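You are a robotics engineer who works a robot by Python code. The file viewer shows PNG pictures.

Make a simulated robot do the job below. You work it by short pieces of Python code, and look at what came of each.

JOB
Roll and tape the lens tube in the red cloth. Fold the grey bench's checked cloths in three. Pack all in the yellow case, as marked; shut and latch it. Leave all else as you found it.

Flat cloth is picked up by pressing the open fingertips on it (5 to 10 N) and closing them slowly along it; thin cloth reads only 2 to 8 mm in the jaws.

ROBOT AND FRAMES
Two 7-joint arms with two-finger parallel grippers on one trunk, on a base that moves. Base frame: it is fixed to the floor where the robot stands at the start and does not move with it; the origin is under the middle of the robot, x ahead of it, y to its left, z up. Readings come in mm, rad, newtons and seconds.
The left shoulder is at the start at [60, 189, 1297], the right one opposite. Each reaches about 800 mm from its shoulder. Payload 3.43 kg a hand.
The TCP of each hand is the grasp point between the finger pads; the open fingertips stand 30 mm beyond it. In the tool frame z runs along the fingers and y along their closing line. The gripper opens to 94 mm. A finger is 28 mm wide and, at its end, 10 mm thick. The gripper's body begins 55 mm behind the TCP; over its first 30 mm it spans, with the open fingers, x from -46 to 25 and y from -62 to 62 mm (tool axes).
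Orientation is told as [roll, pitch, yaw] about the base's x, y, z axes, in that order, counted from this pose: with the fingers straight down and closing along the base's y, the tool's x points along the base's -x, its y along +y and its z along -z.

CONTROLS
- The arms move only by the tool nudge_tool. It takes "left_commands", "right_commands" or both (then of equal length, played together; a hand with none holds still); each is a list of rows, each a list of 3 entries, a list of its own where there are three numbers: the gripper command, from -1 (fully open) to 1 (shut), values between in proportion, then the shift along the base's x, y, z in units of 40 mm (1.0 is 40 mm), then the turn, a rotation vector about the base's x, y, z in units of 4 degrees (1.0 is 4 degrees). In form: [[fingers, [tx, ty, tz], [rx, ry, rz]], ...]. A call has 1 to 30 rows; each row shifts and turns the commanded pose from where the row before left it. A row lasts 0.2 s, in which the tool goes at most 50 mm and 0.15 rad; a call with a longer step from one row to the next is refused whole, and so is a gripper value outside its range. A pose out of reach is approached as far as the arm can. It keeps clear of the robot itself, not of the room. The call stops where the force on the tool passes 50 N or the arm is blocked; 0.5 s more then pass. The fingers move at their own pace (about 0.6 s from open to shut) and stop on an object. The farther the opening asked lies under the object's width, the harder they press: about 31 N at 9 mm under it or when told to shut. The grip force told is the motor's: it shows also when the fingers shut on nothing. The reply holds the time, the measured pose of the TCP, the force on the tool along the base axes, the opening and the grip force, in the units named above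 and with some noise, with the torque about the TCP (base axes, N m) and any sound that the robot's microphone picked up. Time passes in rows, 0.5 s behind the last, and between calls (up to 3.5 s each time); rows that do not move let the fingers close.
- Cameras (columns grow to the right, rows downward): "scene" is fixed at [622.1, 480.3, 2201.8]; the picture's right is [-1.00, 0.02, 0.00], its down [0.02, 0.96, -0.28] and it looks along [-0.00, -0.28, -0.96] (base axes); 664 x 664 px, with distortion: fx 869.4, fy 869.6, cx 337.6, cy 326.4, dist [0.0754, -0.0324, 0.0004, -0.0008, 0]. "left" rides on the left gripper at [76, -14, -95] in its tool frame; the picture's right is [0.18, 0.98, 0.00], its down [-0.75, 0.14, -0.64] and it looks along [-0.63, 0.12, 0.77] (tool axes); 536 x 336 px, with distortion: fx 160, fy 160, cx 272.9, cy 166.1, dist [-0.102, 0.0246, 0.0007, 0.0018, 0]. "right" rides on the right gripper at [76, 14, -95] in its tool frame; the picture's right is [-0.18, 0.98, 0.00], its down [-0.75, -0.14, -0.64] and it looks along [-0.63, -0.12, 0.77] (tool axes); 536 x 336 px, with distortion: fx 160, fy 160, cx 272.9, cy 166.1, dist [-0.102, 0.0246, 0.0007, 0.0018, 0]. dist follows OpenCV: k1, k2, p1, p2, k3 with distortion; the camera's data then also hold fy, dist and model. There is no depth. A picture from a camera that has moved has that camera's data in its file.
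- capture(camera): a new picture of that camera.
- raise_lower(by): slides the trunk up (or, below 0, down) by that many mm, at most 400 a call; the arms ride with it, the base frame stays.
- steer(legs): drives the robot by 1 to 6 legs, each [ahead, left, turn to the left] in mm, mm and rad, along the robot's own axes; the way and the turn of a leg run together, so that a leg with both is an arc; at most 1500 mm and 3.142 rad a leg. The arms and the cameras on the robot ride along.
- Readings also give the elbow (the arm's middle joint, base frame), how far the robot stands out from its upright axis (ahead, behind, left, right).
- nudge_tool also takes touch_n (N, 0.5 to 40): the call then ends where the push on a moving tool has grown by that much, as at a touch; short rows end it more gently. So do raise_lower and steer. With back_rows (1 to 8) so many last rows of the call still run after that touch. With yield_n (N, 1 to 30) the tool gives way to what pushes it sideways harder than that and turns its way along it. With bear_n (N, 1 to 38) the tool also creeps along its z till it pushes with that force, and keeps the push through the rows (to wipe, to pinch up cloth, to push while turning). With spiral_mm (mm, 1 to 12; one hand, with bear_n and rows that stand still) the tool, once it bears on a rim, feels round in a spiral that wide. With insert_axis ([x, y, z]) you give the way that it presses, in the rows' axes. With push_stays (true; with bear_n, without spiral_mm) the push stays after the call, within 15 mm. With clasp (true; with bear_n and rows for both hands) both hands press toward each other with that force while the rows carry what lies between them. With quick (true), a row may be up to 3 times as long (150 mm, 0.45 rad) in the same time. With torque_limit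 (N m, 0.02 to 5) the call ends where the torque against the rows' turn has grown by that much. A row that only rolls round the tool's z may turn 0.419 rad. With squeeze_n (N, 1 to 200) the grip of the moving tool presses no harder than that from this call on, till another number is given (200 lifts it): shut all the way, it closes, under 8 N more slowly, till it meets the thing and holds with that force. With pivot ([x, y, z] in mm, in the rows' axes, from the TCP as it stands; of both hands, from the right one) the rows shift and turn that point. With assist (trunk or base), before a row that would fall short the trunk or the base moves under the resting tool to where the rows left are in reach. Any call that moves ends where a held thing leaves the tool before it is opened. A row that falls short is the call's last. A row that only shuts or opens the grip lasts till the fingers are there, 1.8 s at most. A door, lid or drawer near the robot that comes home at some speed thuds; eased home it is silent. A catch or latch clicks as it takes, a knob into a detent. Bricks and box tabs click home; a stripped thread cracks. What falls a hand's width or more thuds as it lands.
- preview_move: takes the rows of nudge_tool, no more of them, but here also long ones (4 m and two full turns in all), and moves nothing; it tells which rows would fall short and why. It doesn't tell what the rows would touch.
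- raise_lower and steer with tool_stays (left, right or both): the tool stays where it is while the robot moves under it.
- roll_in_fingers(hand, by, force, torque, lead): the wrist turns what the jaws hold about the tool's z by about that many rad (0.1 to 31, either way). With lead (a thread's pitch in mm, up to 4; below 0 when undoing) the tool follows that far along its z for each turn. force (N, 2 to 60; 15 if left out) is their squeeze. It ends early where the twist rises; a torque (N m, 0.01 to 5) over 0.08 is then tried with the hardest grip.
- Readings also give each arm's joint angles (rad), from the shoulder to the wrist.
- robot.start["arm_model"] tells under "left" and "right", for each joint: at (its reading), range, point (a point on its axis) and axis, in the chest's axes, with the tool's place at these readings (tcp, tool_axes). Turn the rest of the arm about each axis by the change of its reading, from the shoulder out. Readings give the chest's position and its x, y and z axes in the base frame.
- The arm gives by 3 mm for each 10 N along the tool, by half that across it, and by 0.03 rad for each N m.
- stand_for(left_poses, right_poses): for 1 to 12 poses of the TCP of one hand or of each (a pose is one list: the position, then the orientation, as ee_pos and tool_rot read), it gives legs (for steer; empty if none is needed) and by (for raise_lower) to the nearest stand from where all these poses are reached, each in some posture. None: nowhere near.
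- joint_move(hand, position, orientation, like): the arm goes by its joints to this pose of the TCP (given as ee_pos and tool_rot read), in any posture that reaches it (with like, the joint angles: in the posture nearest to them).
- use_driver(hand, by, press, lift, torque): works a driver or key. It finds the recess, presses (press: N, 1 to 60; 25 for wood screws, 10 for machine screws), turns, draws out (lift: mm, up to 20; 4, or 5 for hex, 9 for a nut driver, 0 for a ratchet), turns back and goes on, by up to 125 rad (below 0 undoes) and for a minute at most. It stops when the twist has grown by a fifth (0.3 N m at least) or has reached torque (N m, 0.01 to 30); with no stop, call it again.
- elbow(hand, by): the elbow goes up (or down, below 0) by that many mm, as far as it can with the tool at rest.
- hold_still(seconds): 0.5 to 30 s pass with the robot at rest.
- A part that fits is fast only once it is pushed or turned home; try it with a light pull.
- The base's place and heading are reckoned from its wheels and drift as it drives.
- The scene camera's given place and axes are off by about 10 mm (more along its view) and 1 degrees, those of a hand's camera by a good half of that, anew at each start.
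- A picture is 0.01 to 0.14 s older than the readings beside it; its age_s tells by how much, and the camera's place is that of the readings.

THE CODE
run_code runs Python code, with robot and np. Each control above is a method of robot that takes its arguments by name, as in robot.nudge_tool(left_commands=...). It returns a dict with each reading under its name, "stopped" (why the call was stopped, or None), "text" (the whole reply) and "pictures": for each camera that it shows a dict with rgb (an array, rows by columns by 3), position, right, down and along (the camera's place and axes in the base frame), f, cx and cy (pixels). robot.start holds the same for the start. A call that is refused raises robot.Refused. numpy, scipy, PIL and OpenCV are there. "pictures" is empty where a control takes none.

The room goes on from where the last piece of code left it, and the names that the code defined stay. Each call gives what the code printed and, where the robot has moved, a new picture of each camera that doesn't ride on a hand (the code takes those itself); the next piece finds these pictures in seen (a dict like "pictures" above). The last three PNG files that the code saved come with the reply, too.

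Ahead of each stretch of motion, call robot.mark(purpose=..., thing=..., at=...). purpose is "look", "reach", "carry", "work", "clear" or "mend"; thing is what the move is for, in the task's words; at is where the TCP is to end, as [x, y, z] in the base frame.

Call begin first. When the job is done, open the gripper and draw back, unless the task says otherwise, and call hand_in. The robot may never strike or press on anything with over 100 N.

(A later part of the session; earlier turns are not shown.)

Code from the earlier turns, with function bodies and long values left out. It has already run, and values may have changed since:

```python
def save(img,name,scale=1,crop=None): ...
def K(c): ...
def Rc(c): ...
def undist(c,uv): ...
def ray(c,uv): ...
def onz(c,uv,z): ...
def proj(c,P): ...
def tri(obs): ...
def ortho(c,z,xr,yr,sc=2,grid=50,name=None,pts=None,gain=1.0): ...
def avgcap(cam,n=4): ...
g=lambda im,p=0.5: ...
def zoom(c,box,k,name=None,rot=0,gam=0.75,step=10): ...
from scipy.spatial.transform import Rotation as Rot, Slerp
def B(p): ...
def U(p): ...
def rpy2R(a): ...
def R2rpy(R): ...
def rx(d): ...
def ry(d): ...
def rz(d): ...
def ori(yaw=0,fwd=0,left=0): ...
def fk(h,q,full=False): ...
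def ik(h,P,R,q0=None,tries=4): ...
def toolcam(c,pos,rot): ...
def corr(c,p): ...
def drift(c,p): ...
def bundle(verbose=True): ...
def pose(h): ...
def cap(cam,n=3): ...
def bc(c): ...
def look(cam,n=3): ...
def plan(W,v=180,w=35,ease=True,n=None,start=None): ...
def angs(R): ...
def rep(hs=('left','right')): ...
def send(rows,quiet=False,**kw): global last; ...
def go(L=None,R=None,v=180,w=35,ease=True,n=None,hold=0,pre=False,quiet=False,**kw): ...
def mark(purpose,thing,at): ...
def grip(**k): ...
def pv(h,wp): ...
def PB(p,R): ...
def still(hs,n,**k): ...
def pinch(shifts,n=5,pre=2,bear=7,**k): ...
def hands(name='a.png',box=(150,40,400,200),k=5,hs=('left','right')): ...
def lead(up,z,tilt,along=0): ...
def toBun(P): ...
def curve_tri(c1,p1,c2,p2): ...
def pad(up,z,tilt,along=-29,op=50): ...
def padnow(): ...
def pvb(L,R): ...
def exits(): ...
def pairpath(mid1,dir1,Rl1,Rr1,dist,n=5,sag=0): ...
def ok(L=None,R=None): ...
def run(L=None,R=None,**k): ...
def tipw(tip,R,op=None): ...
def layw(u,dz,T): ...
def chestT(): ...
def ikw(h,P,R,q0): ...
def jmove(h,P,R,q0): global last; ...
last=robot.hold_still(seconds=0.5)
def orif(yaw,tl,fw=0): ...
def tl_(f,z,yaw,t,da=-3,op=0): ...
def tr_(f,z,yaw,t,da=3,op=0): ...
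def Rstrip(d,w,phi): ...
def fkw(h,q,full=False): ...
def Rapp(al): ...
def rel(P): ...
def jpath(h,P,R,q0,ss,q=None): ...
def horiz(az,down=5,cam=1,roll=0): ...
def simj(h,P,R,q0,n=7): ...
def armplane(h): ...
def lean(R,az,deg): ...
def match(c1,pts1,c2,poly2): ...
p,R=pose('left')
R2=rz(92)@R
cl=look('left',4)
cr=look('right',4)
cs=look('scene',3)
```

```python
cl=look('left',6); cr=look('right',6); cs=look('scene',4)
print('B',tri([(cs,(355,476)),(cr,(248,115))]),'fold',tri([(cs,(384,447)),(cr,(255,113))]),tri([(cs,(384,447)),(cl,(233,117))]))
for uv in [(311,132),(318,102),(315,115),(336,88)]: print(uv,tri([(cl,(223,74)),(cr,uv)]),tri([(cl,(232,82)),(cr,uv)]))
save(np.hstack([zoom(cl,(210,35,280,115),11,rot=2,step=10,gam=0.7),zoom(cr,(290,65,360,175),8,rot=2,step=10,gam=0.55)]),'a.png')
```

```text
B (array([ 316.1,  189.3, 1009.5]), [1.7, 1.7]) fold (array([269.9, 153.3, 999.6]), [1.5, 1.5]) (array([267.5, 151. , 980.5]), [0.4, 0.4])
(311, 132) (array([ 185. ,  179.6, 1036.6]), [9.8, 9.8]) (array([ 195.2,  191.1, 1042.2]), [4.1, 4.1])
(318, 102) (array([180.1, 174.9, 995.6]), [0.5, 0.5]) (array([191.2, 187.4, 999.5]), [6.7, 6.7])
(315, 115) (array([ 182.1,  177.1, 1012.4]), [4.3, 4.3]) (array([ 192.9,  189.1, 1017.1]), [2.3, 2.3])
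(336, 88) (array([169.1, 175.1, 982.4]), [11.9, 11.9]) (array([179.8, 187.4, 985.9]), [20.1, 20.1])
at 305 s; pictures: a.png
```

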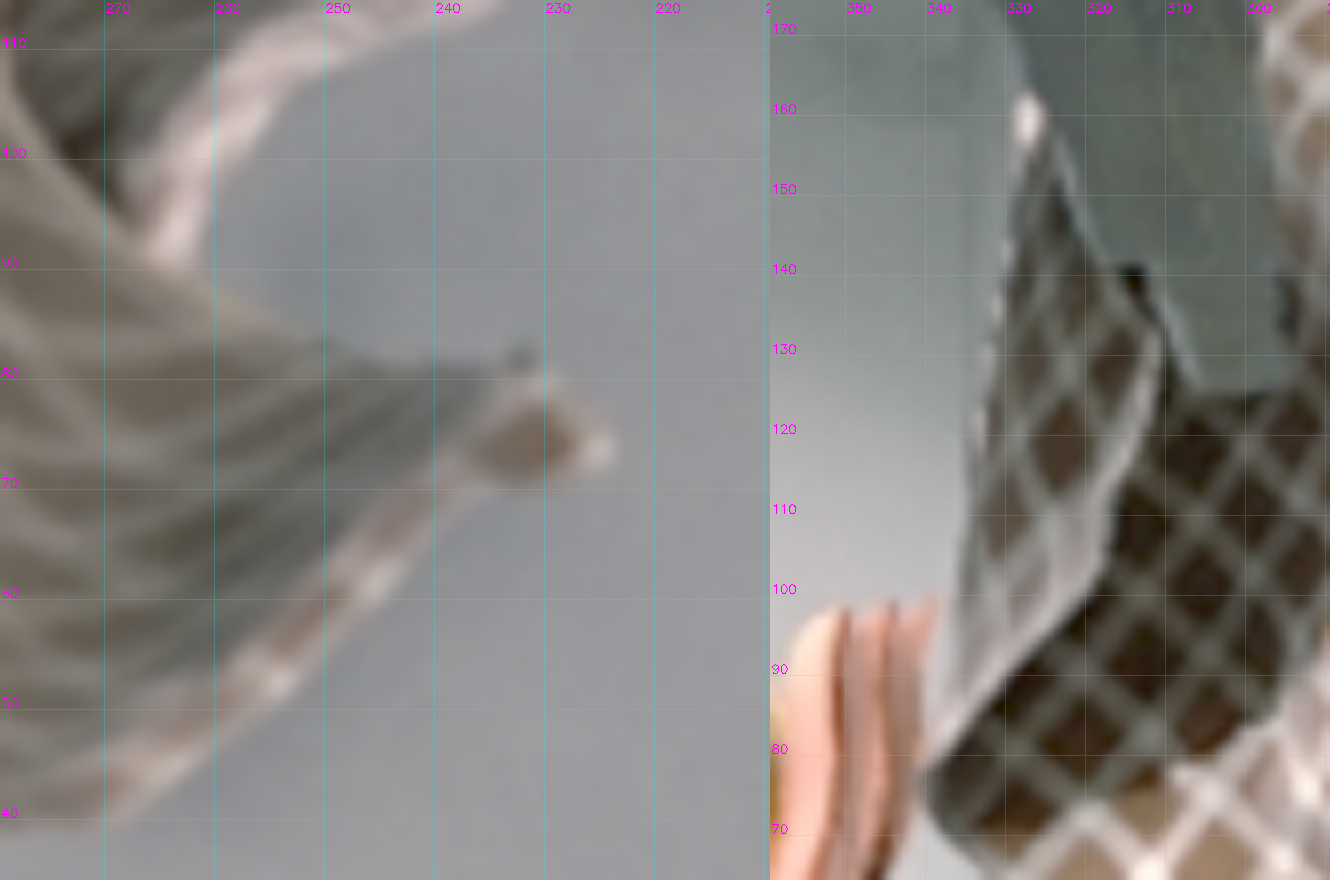

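```python
bt=match(cr,[(322,98),(326,94),(330,90),(335,83)],cl,[(224,72),(230,70),(237,70),(244,62),(254,52),(268,41),(280,39)])
ae=match(cr,[(317,108),(315,115),(312,124),(311,131)],cl,[(223,74),(229,80),(232,83),(240,82),(250,83),(262,89),(272,99)])
for uv in [(319,101)]: print(tri([(cl,(223.5,73.5)),(cr,uv)]))
print(proj(cs,np.array([[180,175,996.],[194,190,1027]])))
```

```text
(322, 98) [228.  71.] (array([178.1, 185.9, 992.7]), [0.0, 0.0])
(326, 94) [241.  66.] (array([178.9, 210.5, 991. ]), [0.1, 0.1])
(330, 90) [245.  61.] (array([175. , 220.1, 987. ]), [0.0, 0.0])
(335, 83) [251.  55.] (array([170.2, 233.6, 978.9]), [0.0, 0.0])
(317, 108) [225.  76.] (array([ 183.7,  179. , 1004.4]), [0.0, 0.0])
(315, 115) [228.  79.] (array([ 188.7,  183.7, 1015.1]), [0.0, 0.0])
(312, 124) [254.  85.] (array([ 208.9,  224.7, 1040.9]), [0.0, 0.0])
(311, 131) [262.  89.] (array([ 215.5,  235.4, 1057.6]), [0.1, 0.1])
(array([179.4, 176.1, 994.7]), [0.1, 0.1])
[[448.35441936 453.99035059]
 [442.47166372 462.76855094]]
at 305 s; pictures: none, as the robot has not moved
```

```python
def Rzx(z,x):
    z=np.array(z,float); z/=np.linalg.norm(z); x=np.array(x,float); x-=z*(x@z); x/=np.linalg.norm(x); return np.array([x,np.cross(z,x),z]).T
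D=np.array([179.5,176,995.]); aE=np.array([0.38,0.3,0.87])
RG=Rzx([0.14,0.99,0.0],[-0.33,0,-0.94])
tipD=D-RG[:,0]*13+RG[:,2]*25
print(tipD.round(1),angs(RG))
W=tipw(tipD-RG[:,2]*48,RG,38)
mark('reach','brown cloth, second corner',W[0])
run(R=[W],v=90,w=25,hold=1)
cl=look('left',4); cr=look('right',4)
im=zoom(cr,(220,60,340,190),7,rot=2,step=10,gam=0.6)
save(np.hstack([zoom(cl,(190,30,310,160),7,rot=2,step=10,gam=0.7),im]),'a.png')
print(proj(cr,np.array([D,D+aE*20,tipD])).round(1),np.round(last['right_joint angles'],2))
```

```text
[ 187.2  200.2 1007.3] [70.8  8.  90. ]
right p [ 176.3  123.  1007.1] yaw/fwd/left [70.9  7.9 90.5] F [-0.5 -0.3  1.3] open 38.0 grip 0.2
t 307.5 stopped: None [] [("right joints allow a turn about the tool's z of", [2.793, -3.665])]
[[274.6 119.4]
 [277.  133.3]
 [276.5 121.1]] [ 0.08  1.25  0.78  1.15 -1.52 -1.58  0.3 ]
at 307 s; pictures: scene, a.png
```

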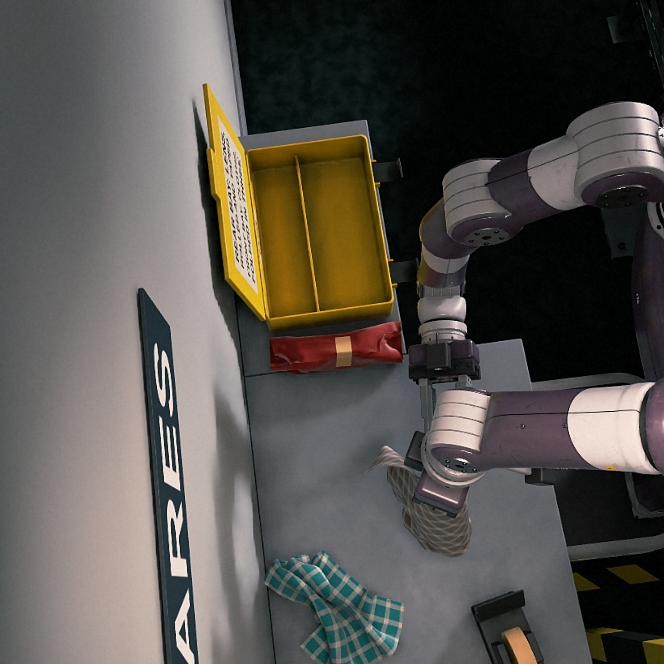

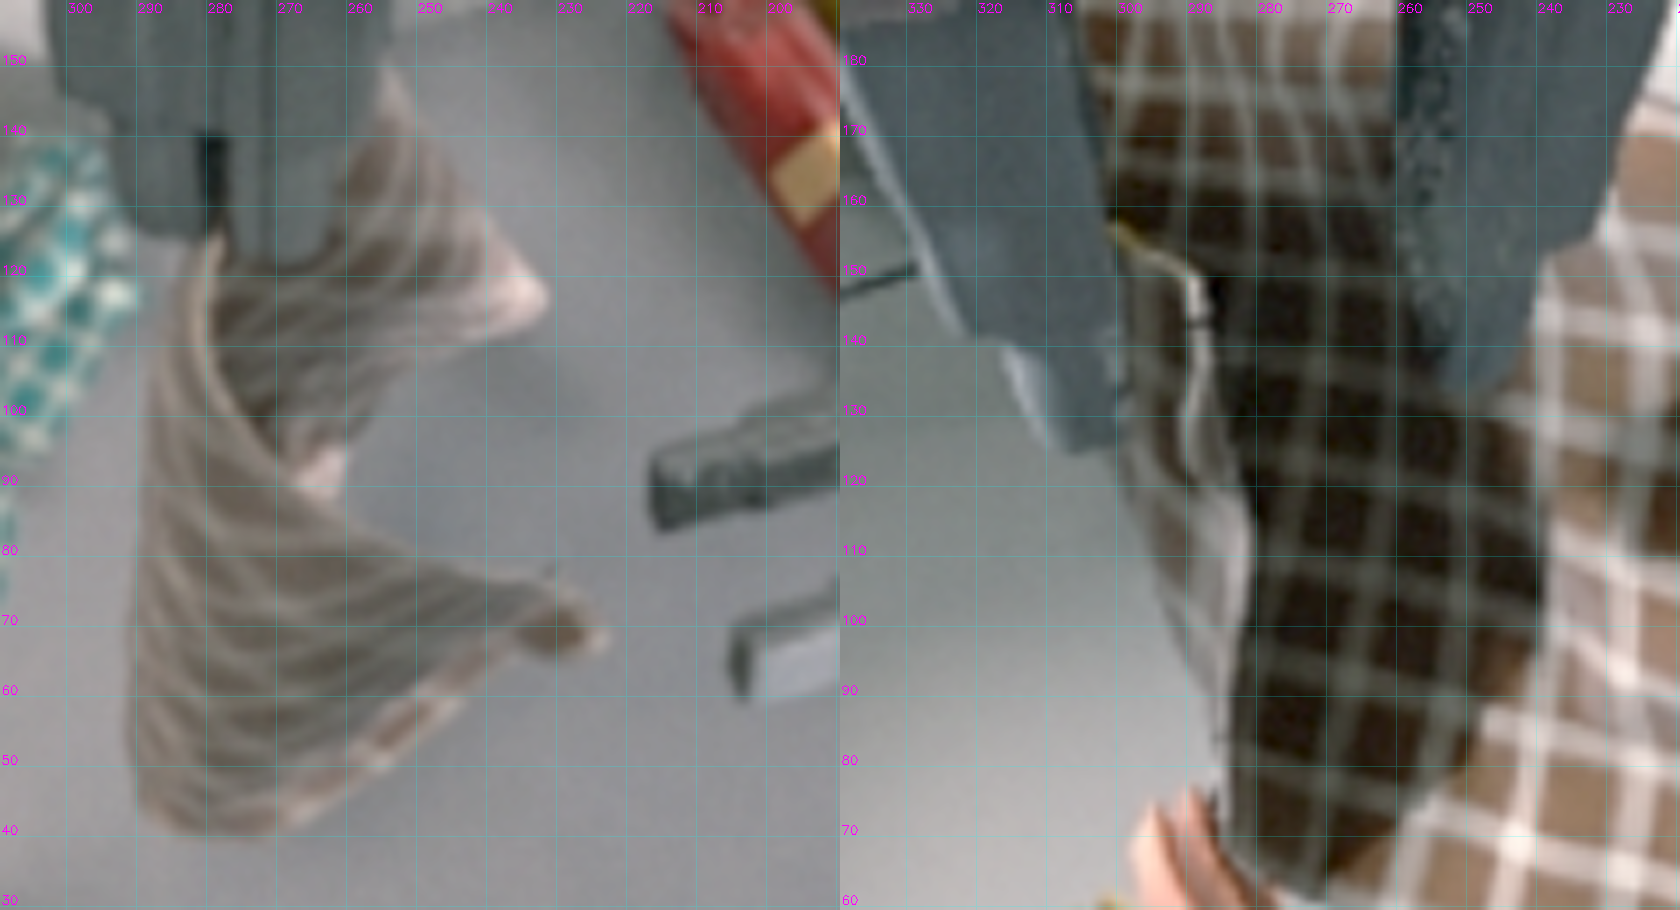

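```python
cl=look('left',4); cr=look('right',4)
save(np.hstack([zoom(cl,(190,40,270,120),10,rot=2,step=10,gam=0.7),zoom(cr,(240,85,320,165),10,rot=2,step=10,gam=0.6)]),'a.png')
```

```text
at 307 s; pictures: a.png
```

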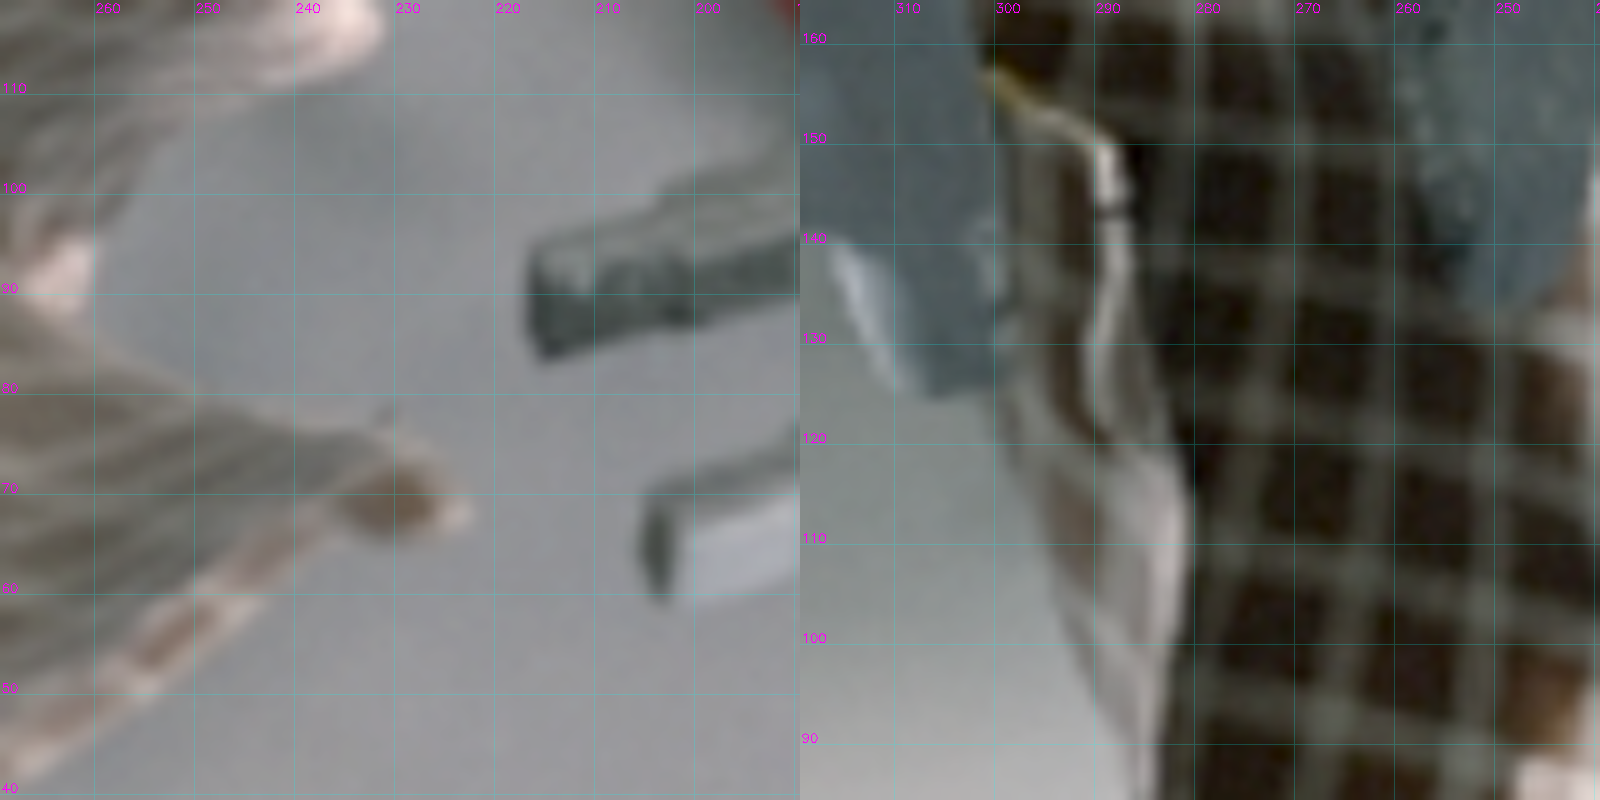

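```python
p,R=pose('right')
for sy in(-1,1):
    print(sy,proj(cl,np.array([p+R@[x,sy*y,30] for x in(-14,14) for y in(19,29)])).round(1).tolist())
D2,res=tri([(cl,(222.5,68)),(cr,(288,119))]); print(D2,res,'tool',((D2-p)@R).round(1))
E,res=tri([(cl,(231,77)),(cr,(287,146))]); print(E,res,'tool',((E-p)@R).round(1))
```

```text
-1 [[215.0, 93.8], [217.2, 98.3], [215.8, 85.4], [217.9, 89.8]]
1 [[205.5, 74.7], [202.6, 68.9], [207.0, 66.6], [204.4, 61.0]]
[ 169.6  180.6 1002.2] [0.3, 0.3] tool [ 9.8 11.9 56.1]
[ 186.6  193.  1037.5] [2.3, 2.3] tool [-28.4   9.2  71. ]
at 307 s; pictures: none, as the robot has not moved
```

```python
p,R=pose('right')
mark('reach','brown cloth, second corner',p+R@[0.5,10.5,50])
run(R=[(p+R@[0.3,9,18],R,38),(p+R@[0.5,10.5,50],R,30)],v=55,quiet=True)
grip(right=0,n=3,hold=1)
cl=look('left',4); cr=look('right',4)
save(np.hstack([zoom(cl,(190,30,310,160),6,rot=2,step=10,gam=0.7),zoom(cr,(220,60,340,190),6,rot=2,step=10,gam=0.6)]),'a.png')
```

```text
right p [ 172.3  173.8 1010.7] yaw/fwd/left [71.2  7.9 90.4] F [-0.3 -0.2  1.1] open 2.0 grip 31.0
t 311.4 stopped: None [] [('left_mean force', [1.12, 0.22, 0.03]), ('right_mean force', [-0.28, -0.27, 1.27]), ("right joints allow a turn about the tool's z of", [2.793, -3.491])]
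at 311 s; pictures: scene, a.png
```

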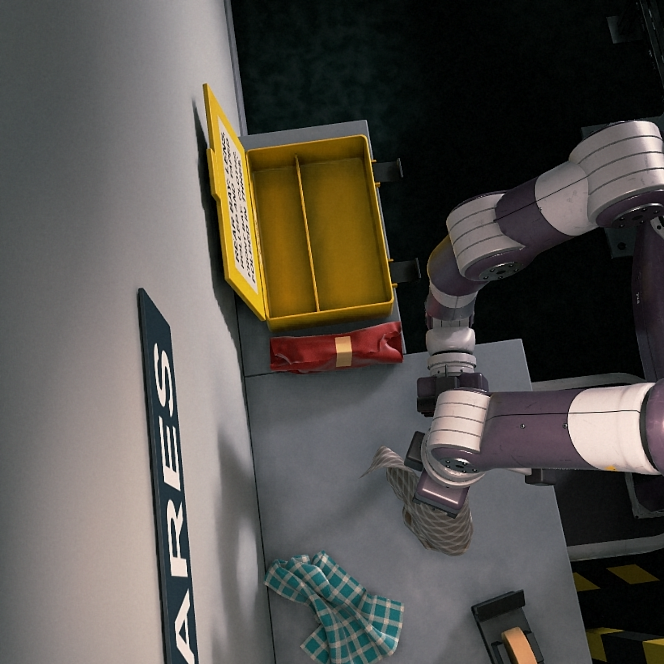

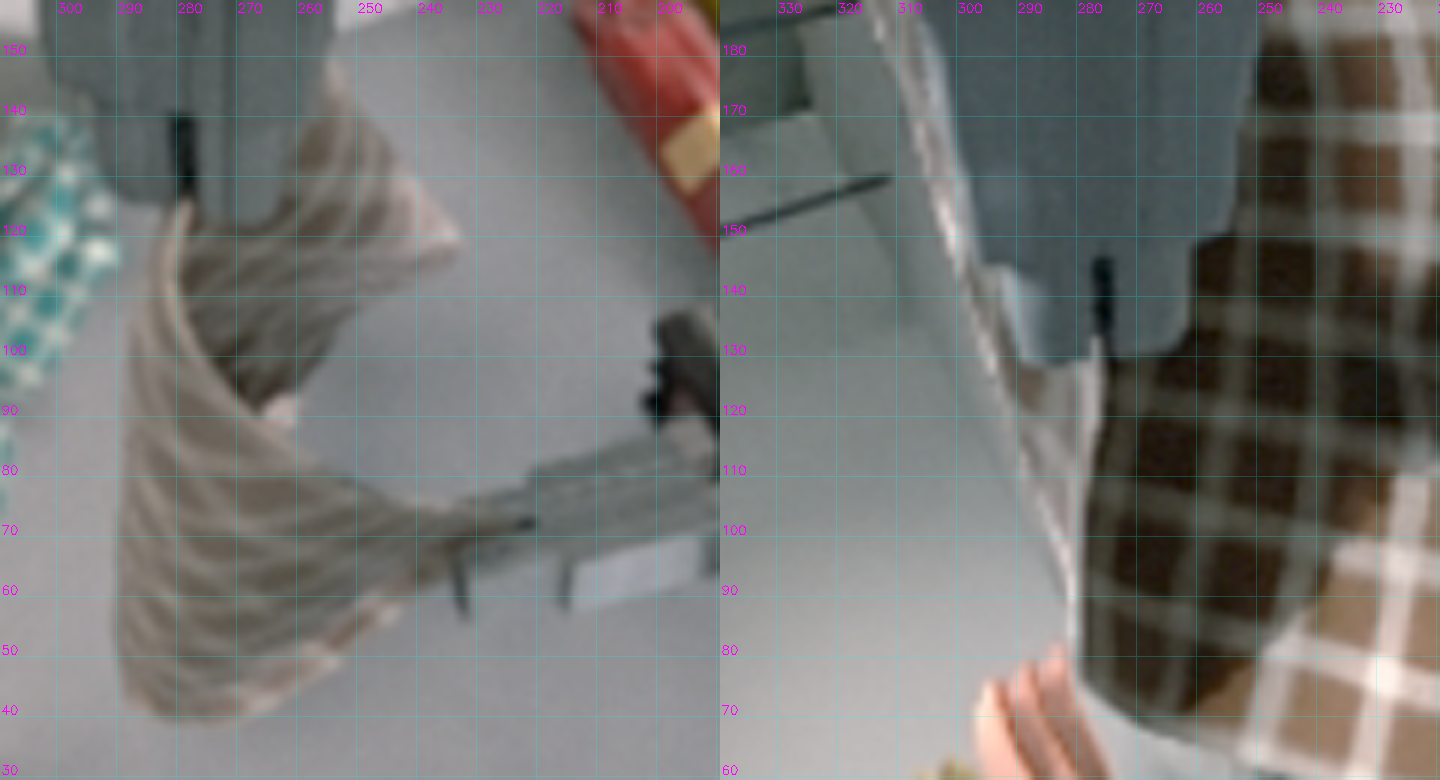

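```python
def tip(h): p,R=pose(h); return p+R[:,2]*30
def Rright(dip,skew=20):
    s=np.array([np.cos(np.radians(dip)),0,-np.sin(np.radians(dip))]); e=np.array([0,1.,0]); c,sn=np.cos(np.radians(skew)),np.sin(np.radians(skew))
    return Rzx(c*s+sn*e,-c*e+sn*s)
def pairswing(tl1,tr1,Rl1,Rr1,n=5,slack=6):
    tl0,tr0=tip('left'),tip('right'); Rl0,Rr0=pose('left')[1],pose('right')[1]
    tl1,tr1=np.array(tl1,float),np.array(tr1,float)
    d0,d1=tl0-tr0,tl1-tr1; l0,l1=np.linalg.norm(d0),np.linalg.norm(d1)
    ax=np.cross(d0,d1); an=np.arctan2(np.linalg.norm(ax),d0@d1); ax/=np.linalg.norm(ax)
    sl=Slerp([0,1],Rot.from_matrix([Rl0,Rl1])); sr=Slerp([0,1],Rot.from_matrix([Rr0,Rr1])); Lw=[];Rw=[]
    for s in np.linspace(0,1,n+1)[1:]:
        d=Rot.from_rotvec(ax*an*s).apply(d0/l0); l=l0+(l1-l0)*s-slack*np.sin(np.pi*s); m=(tl0+tr0)/2*(1-s)+(tl1+tr1)/2*s
        Lw.append(tipw(m+d*l/2,sl(s).as_matrix(),0)); Rw.append(tipw(m-d*l/2,sr(s).as_matrix(),0))
        print(round(s,2),(m+d*l/2).round(),(m-d*l/2).round(),'e in right tool',(d@sr(s).as_matrix()).round(2),'left',(d@sl(s).as_matrix()).round(2))
    return Lw,Rw
print(tip('left'),tip('right'),np.linalg.norm(tip('left')-tip('right')))
RLf=lean(ori(45),-10,10)
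Lw,Rw=pairswing((330,243,1115),(330,47,1115),RLf,Rright(28))
print(pvb(Lw,Rw))
for h,W,q0 in(('left',Lw,last['left_joint angles']),('right',Rw,last['right_joint angles'])):
    q=np.array(q0)
    for w in W: e,q=ikw(h,w[0],w[1],q); print(h,round(e,1),q.round(2))
```

```text
[ 220.36188848  237.76072354 1205.66458427] [ 176.43371903  203.47228558 1010.92541529] 202.55548618673953
0.2 [ 244.  249. 1196.] [ 205.  162. 1023.] e in right tool [-0.96 -0.03  0.28] left [-0.1   0.53 -0.84]
0.4 [ 267.  255. 1182.] [ 235.  126. 1040.] e in right tool [-0.93 -0.12  0.36] left [-0.21  0.69 -0.7 ]
0.6 [ 289.  257. 1162.] [ 266.   94. 1062.] e in right tool [-0.9  -0.13  0.41] left [-0.38  0.77 -0.51]
0.8 [ 310.  253. 1140.] [ 298.   67. 1088.] e in right tool [-0.91 -0.08  0.41] left [-0.56  0.78 -0.28]
1.0 [ 330.  243. 1115.] [ 330.   47. 1115.] e in right tool [-0.94  0.    0.34] left [-0.71  0.7  -0.03]
13 every row is in reach
left 0.0 [-0.22  0.69 -0.4   2.05 -0.1   0.78  0.04]
left 0.0 [-0.17  0.75 -0.39  2.   -0.05  0.73  0.22]
left 0.0 [-0.15  0.81 -0.38  1.95 -0.02  0.67  0.43]
left 0.0 [-0.14  0.88 -0.37  1.9   0.    0.59  0.67]
left 0.0 [-0.15  0.96 -0.36  1.85  0.    0.52  0.95]
right 0.0 [ 0.01  0.98  0.85  1.32 -1.35 -1.37  0.04]
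right 0.0 [ 0.06  0.75  0.91  1.46 -1.24 -1.18 -0.23]
right 0.0 [ 0.05  0.54  0.97  1.55 -1.02 -1.03 -0.53]
right 0.0 [-0.    0.38  1.03  1.59 -0.72 -0.94 -0.9 ]
right 0.0 [-0.08  0.29  1.08  1.58 -0.36 -0.94 -1.32]
at 311 s; pictures: scene
```

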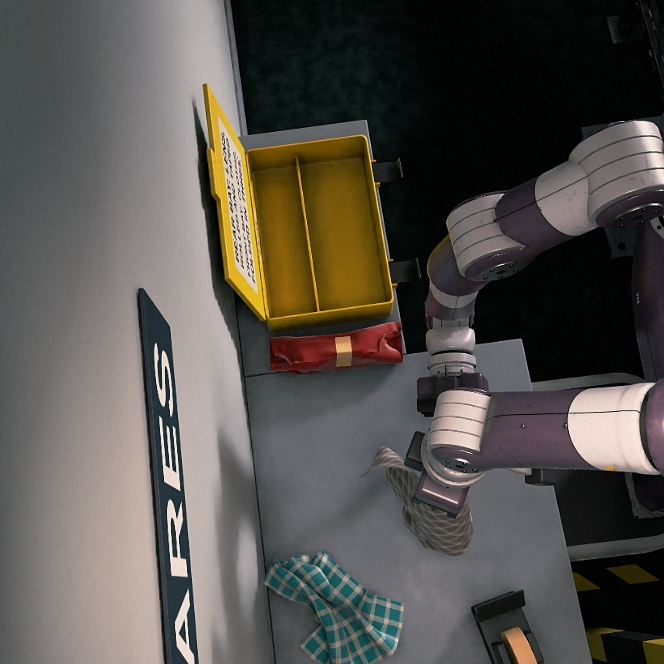

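```python
mark('work','brown cloth, spread it between the hands',Lw[-1][0])
run(L=Lw,R=Rw,v=110,w=35,hold=2)
print(np.round(last['left_joint angles'],2),np.round(last['right_joint angles'],2))
```

```text
left p [ 325.3  244.1 1144.3] yaw/fwd/left [45.  10.  -1.7] F [1.5 0.  0.5] open 2.2 grip 31.5
right p [ 305.6   37.1 1128.2] yaw/fwd/left [122.4  56.4  37.5] F [-0.2 -0.4  0.6] open 2.0 grip 30.8
t 315.5 stopped: None [] [('left_mean force', [1.29, 0.34, 0.29]), ('right_mean force', [-0.07, -0.59, 0.71]), ("left joints allow a turn about the tool's z of", [3.84, -1.92]), ("right joints allow a turn about the tool's z of", [4.363, -1.745])]
[-0.16  0.92 -0.33  1.84 -0.    0.53  0.96] [-0.08  0.23  1.13  1.57 -0.36 -0.92 -1.31]
at 316 s; pictures: scene
```

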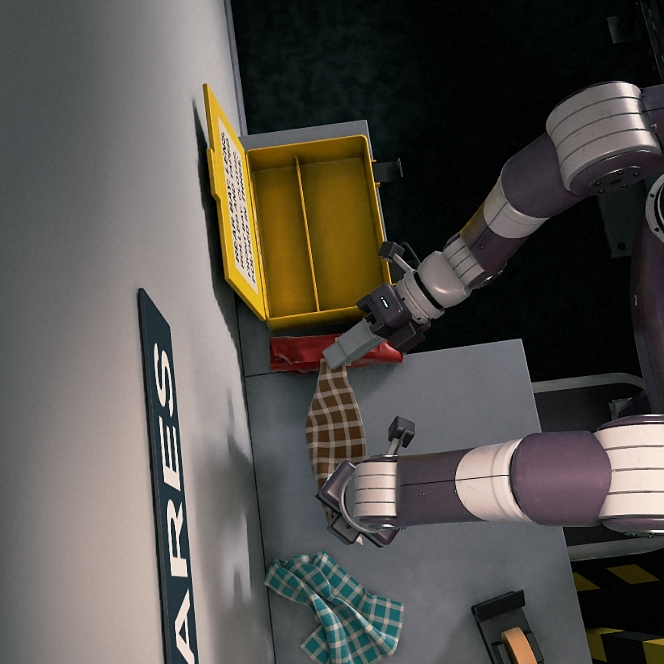

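```python
cl=look('left',3); cr=look('right',3); cs=look('scene',3)
save(np.vstack([zoom(cl,(0,0,536,230),3,rot=2,step=50,gam=0.7),zoom(cr,(0,0,536,230),3,rot=2,step=50,gam=0.8)]),'a.png')
save(zoom(cs,(250,330,450,560),5,step=50,gam=0.7),'b.png')
```

```text
at 318 s; pictures: a.png, b.png
```

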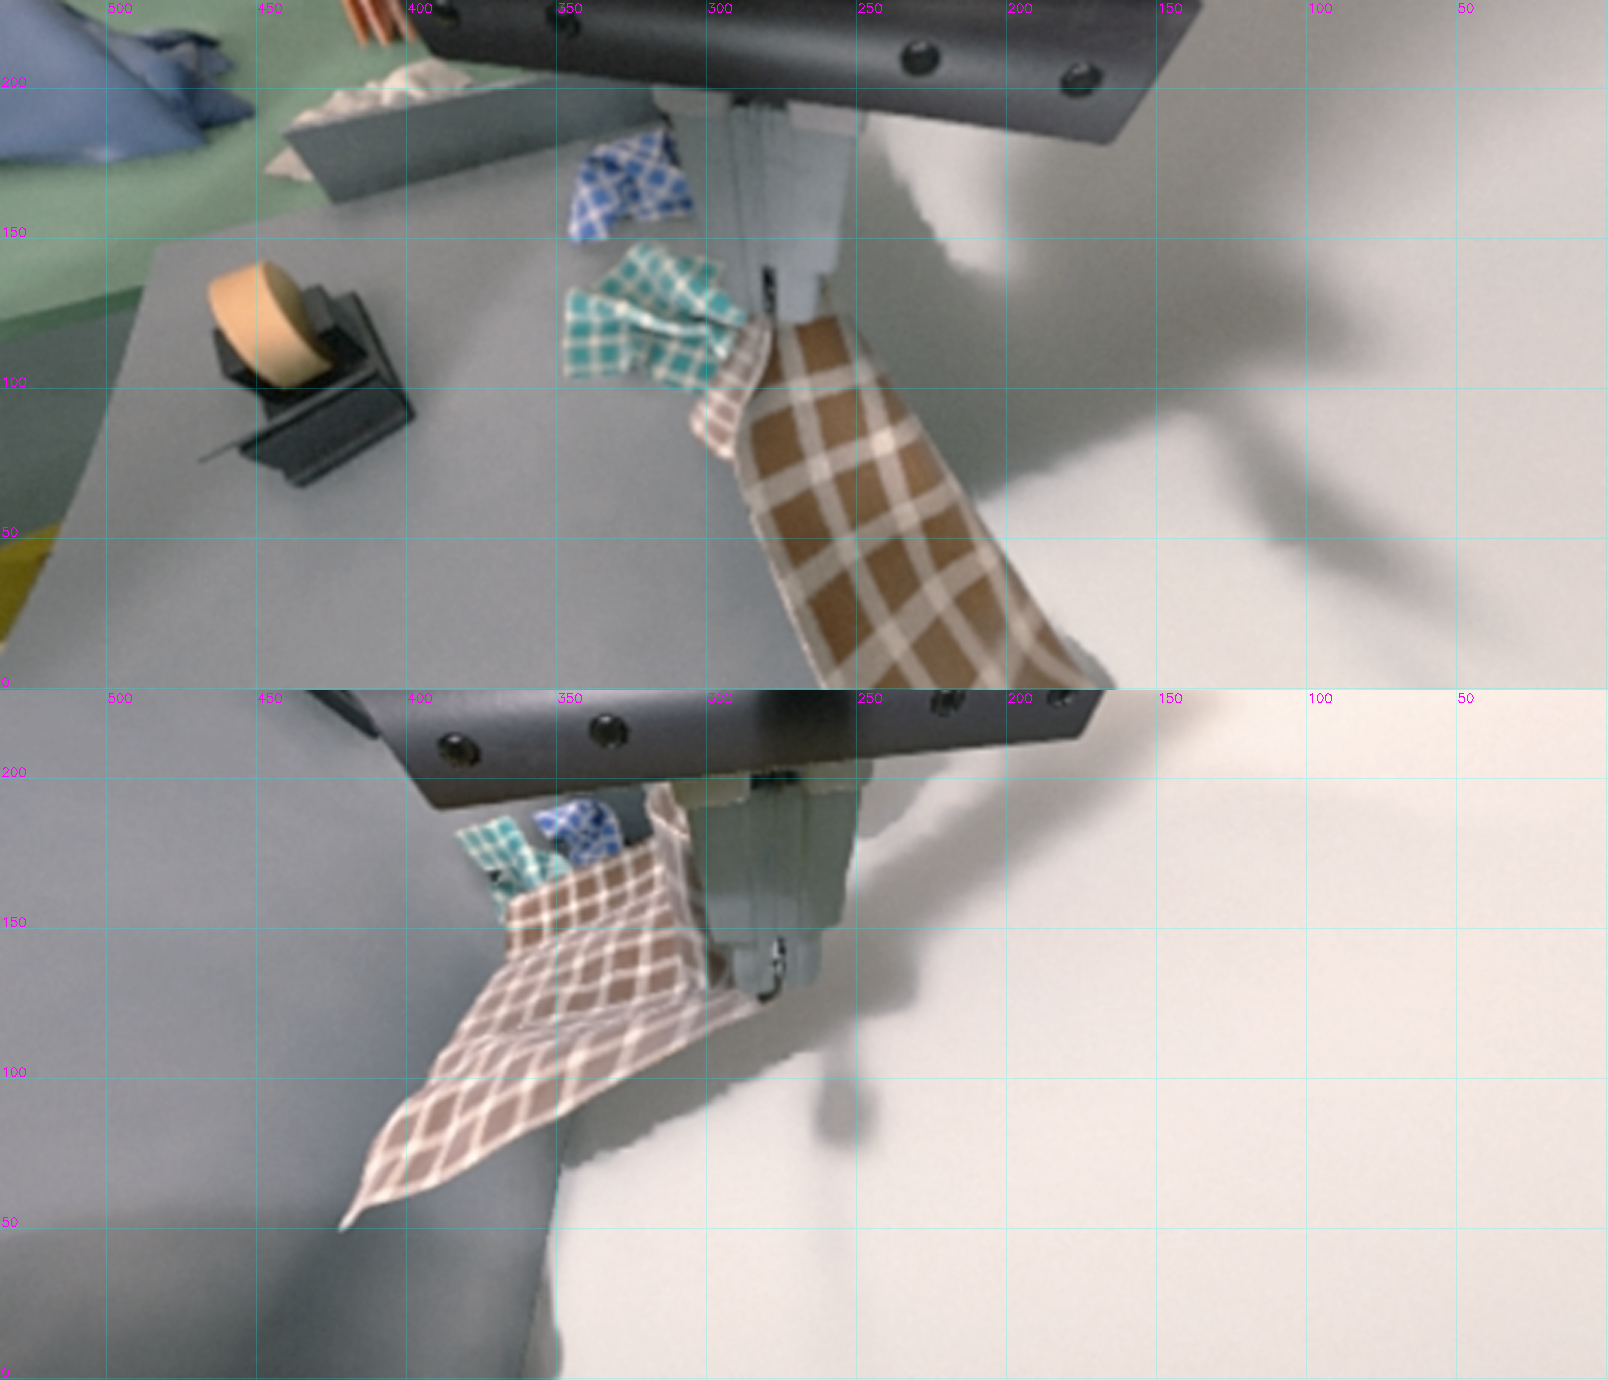

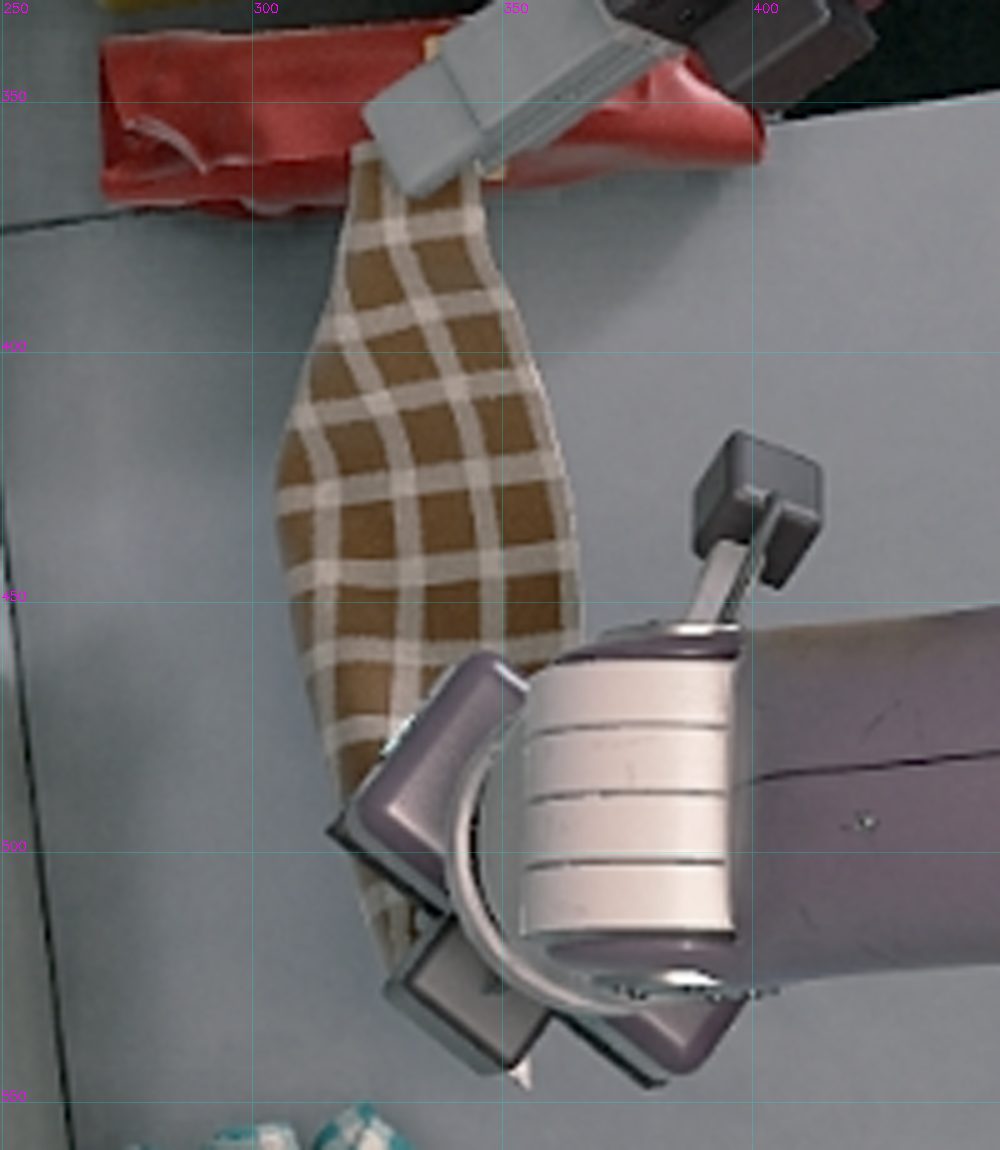

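```python
p,R=pose('right')
mark('work','brown cloth, draw its edge taut',p+[0,-16,0])
run(R=[(p+[0,-22,0],R,0)],v=12,touch_n=1.5,ease=False)
last=robot.hold_still(seconds=0.5); rep()
print(tip('left'),tip('right'),np.linalg.norm(tip('left')-tip('right')))
cl=look('left',3); cr=look('right',3); cs=look('scene',3)
save(np.hstack([zoom(cl,(136,0,386,200),3,rot=2,step=50,gam=0.7),zoom(cr,(236,0,486,200),3,rot=2,step=50,gam=0.8)]),'a.png')
save(zoom(cs,(250,330,450,560),4,step=50,gam=0.7),'b.png')
```

```text
right p [ 305.6   15.2 1128.5] yaw/fwd/left [122.3  56.4  37.6] F [ 0.2 -0.4  0.4] open 2.0 grip 31.3
t 320.2 stopped: None [] [("right joints allow a turn about the tool's z of", [4.363, -1.745])]
left p [ 325.2  244.2 1144.3] yaw/fwd/left [45.  10.  -1.7] F [1.3 0.2 0.6] open 2.2 grip 31.1
right p [ 305.7   15.3 1128.2] yaw/fwd/left [122.4  56.4  37.5] F [ 0.2 -0.3  0.8] open 2.0 grip 30.6
t 321.0 stopped: None [] [('left_mean force', [1.27, 0.27, 0.52]), ('right_mean force', [0.13, -0.4, 0.69])]
[ 330.38287961  243.29990506 1114.7661034 ] [ 330.73692762   25.39470122 1115.03481746] 217.90565715275147
at 321 s; pictures: scene, a.png, b.png
```

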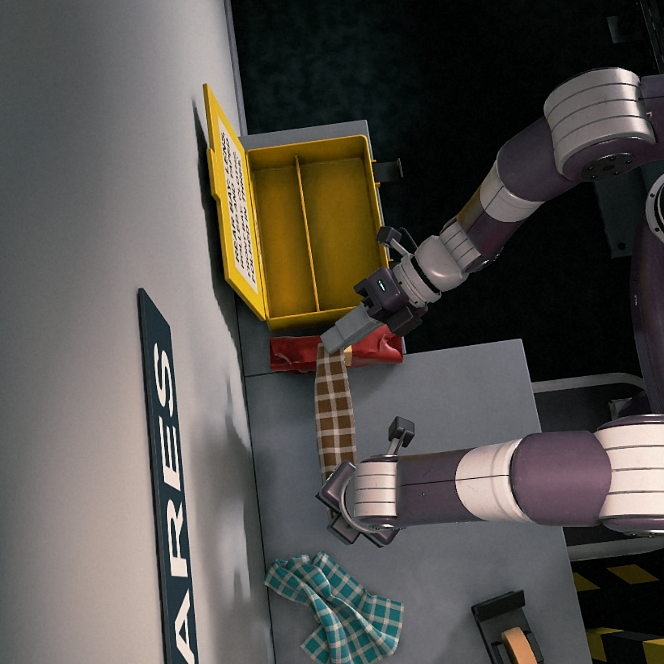

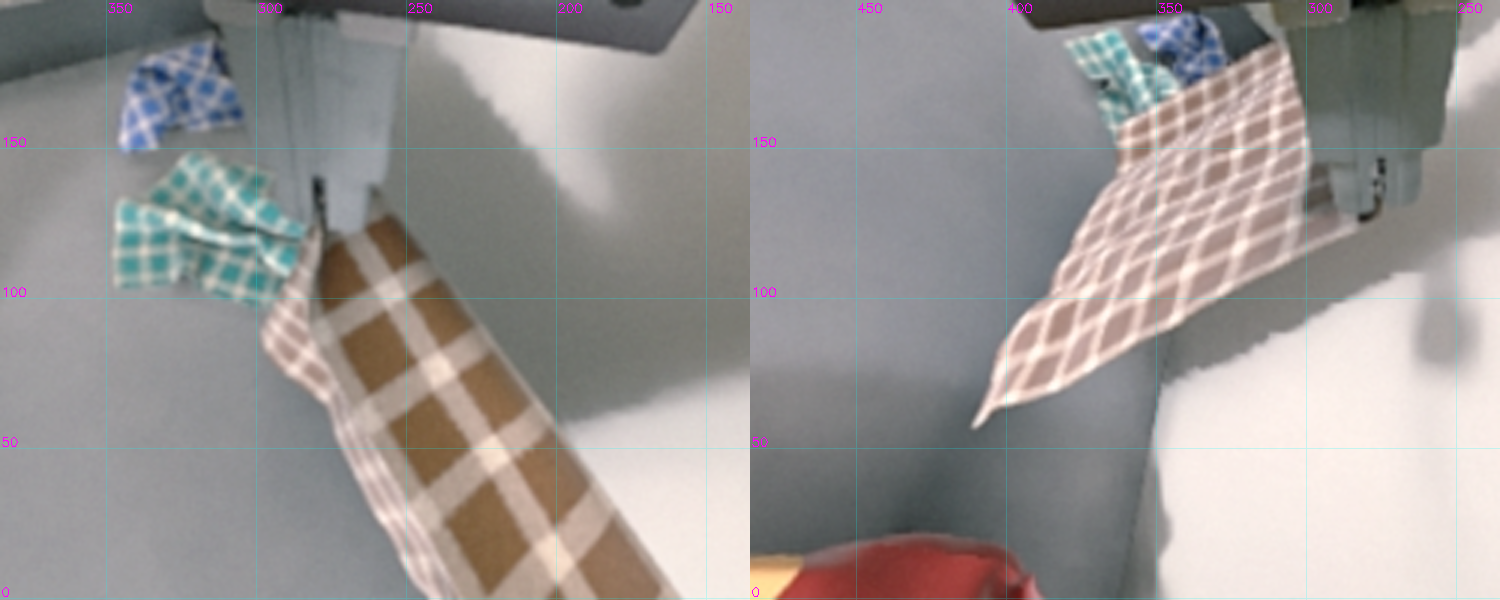

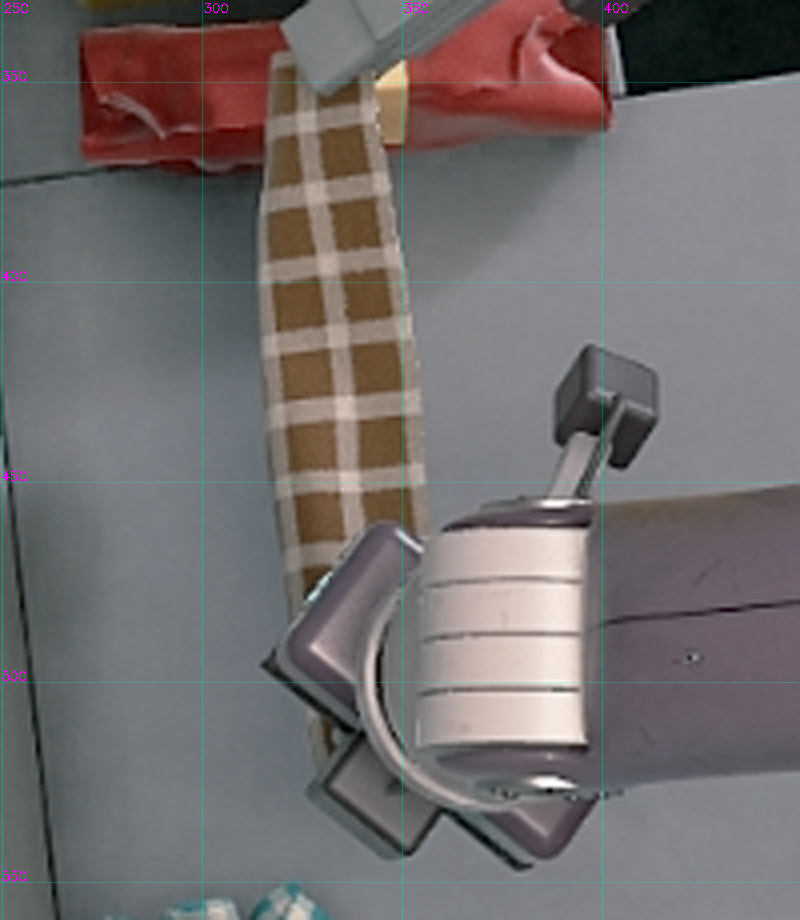

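```python
p,R=pose('left')
run(L=[(p+[0,12,0],R,0)],v=12,touch_n=1.2,ease=False)
print(tip('left'),tip('right'),np.linalg.norm(tip('left')-tip('right')))
cl=look('left',5); cr=look('right',5); cs=look('scene',3)
save(zoom(cr,(270,40,430,200),8,rot=2,step=10,gam=0.9),'a.png')
ortho(cs,1112,(280,400),(0,290),5,grid=20,gain=1.3,name='b.png')
save(zoom(cl,(200,0,340,140),8,rot=2,step=10,gam=0.9),'c.png')
```

```text
left p [ 325.   249.5 1144. ] yaw/fwd/left [45.  10.  -1.7] F [ 1.2 -0.6  0.6] open 2.2 grip 31.0
t 322.5 stopped: stopped in row 5 (left hand): the force on the tool changed by as much as was asked; the commanded pose now lies on the row's line, as far along as the tool got [] [('stopped in row 5 (left hand)', "the force on the tool changed by as much as was asked; the commanded pose now lies on the row's line, as far along as the tool got"), ("left joints allow a turn about the tool's z of", [3.84, -2.094])]
[ 330.2133853   248.55835271 1114.4661034 ] [ 330.82830344   25.40780032 1114.93914702] 223.15190101334332
at 323 s; pictures: scene, a.png, b.png, c.png
```

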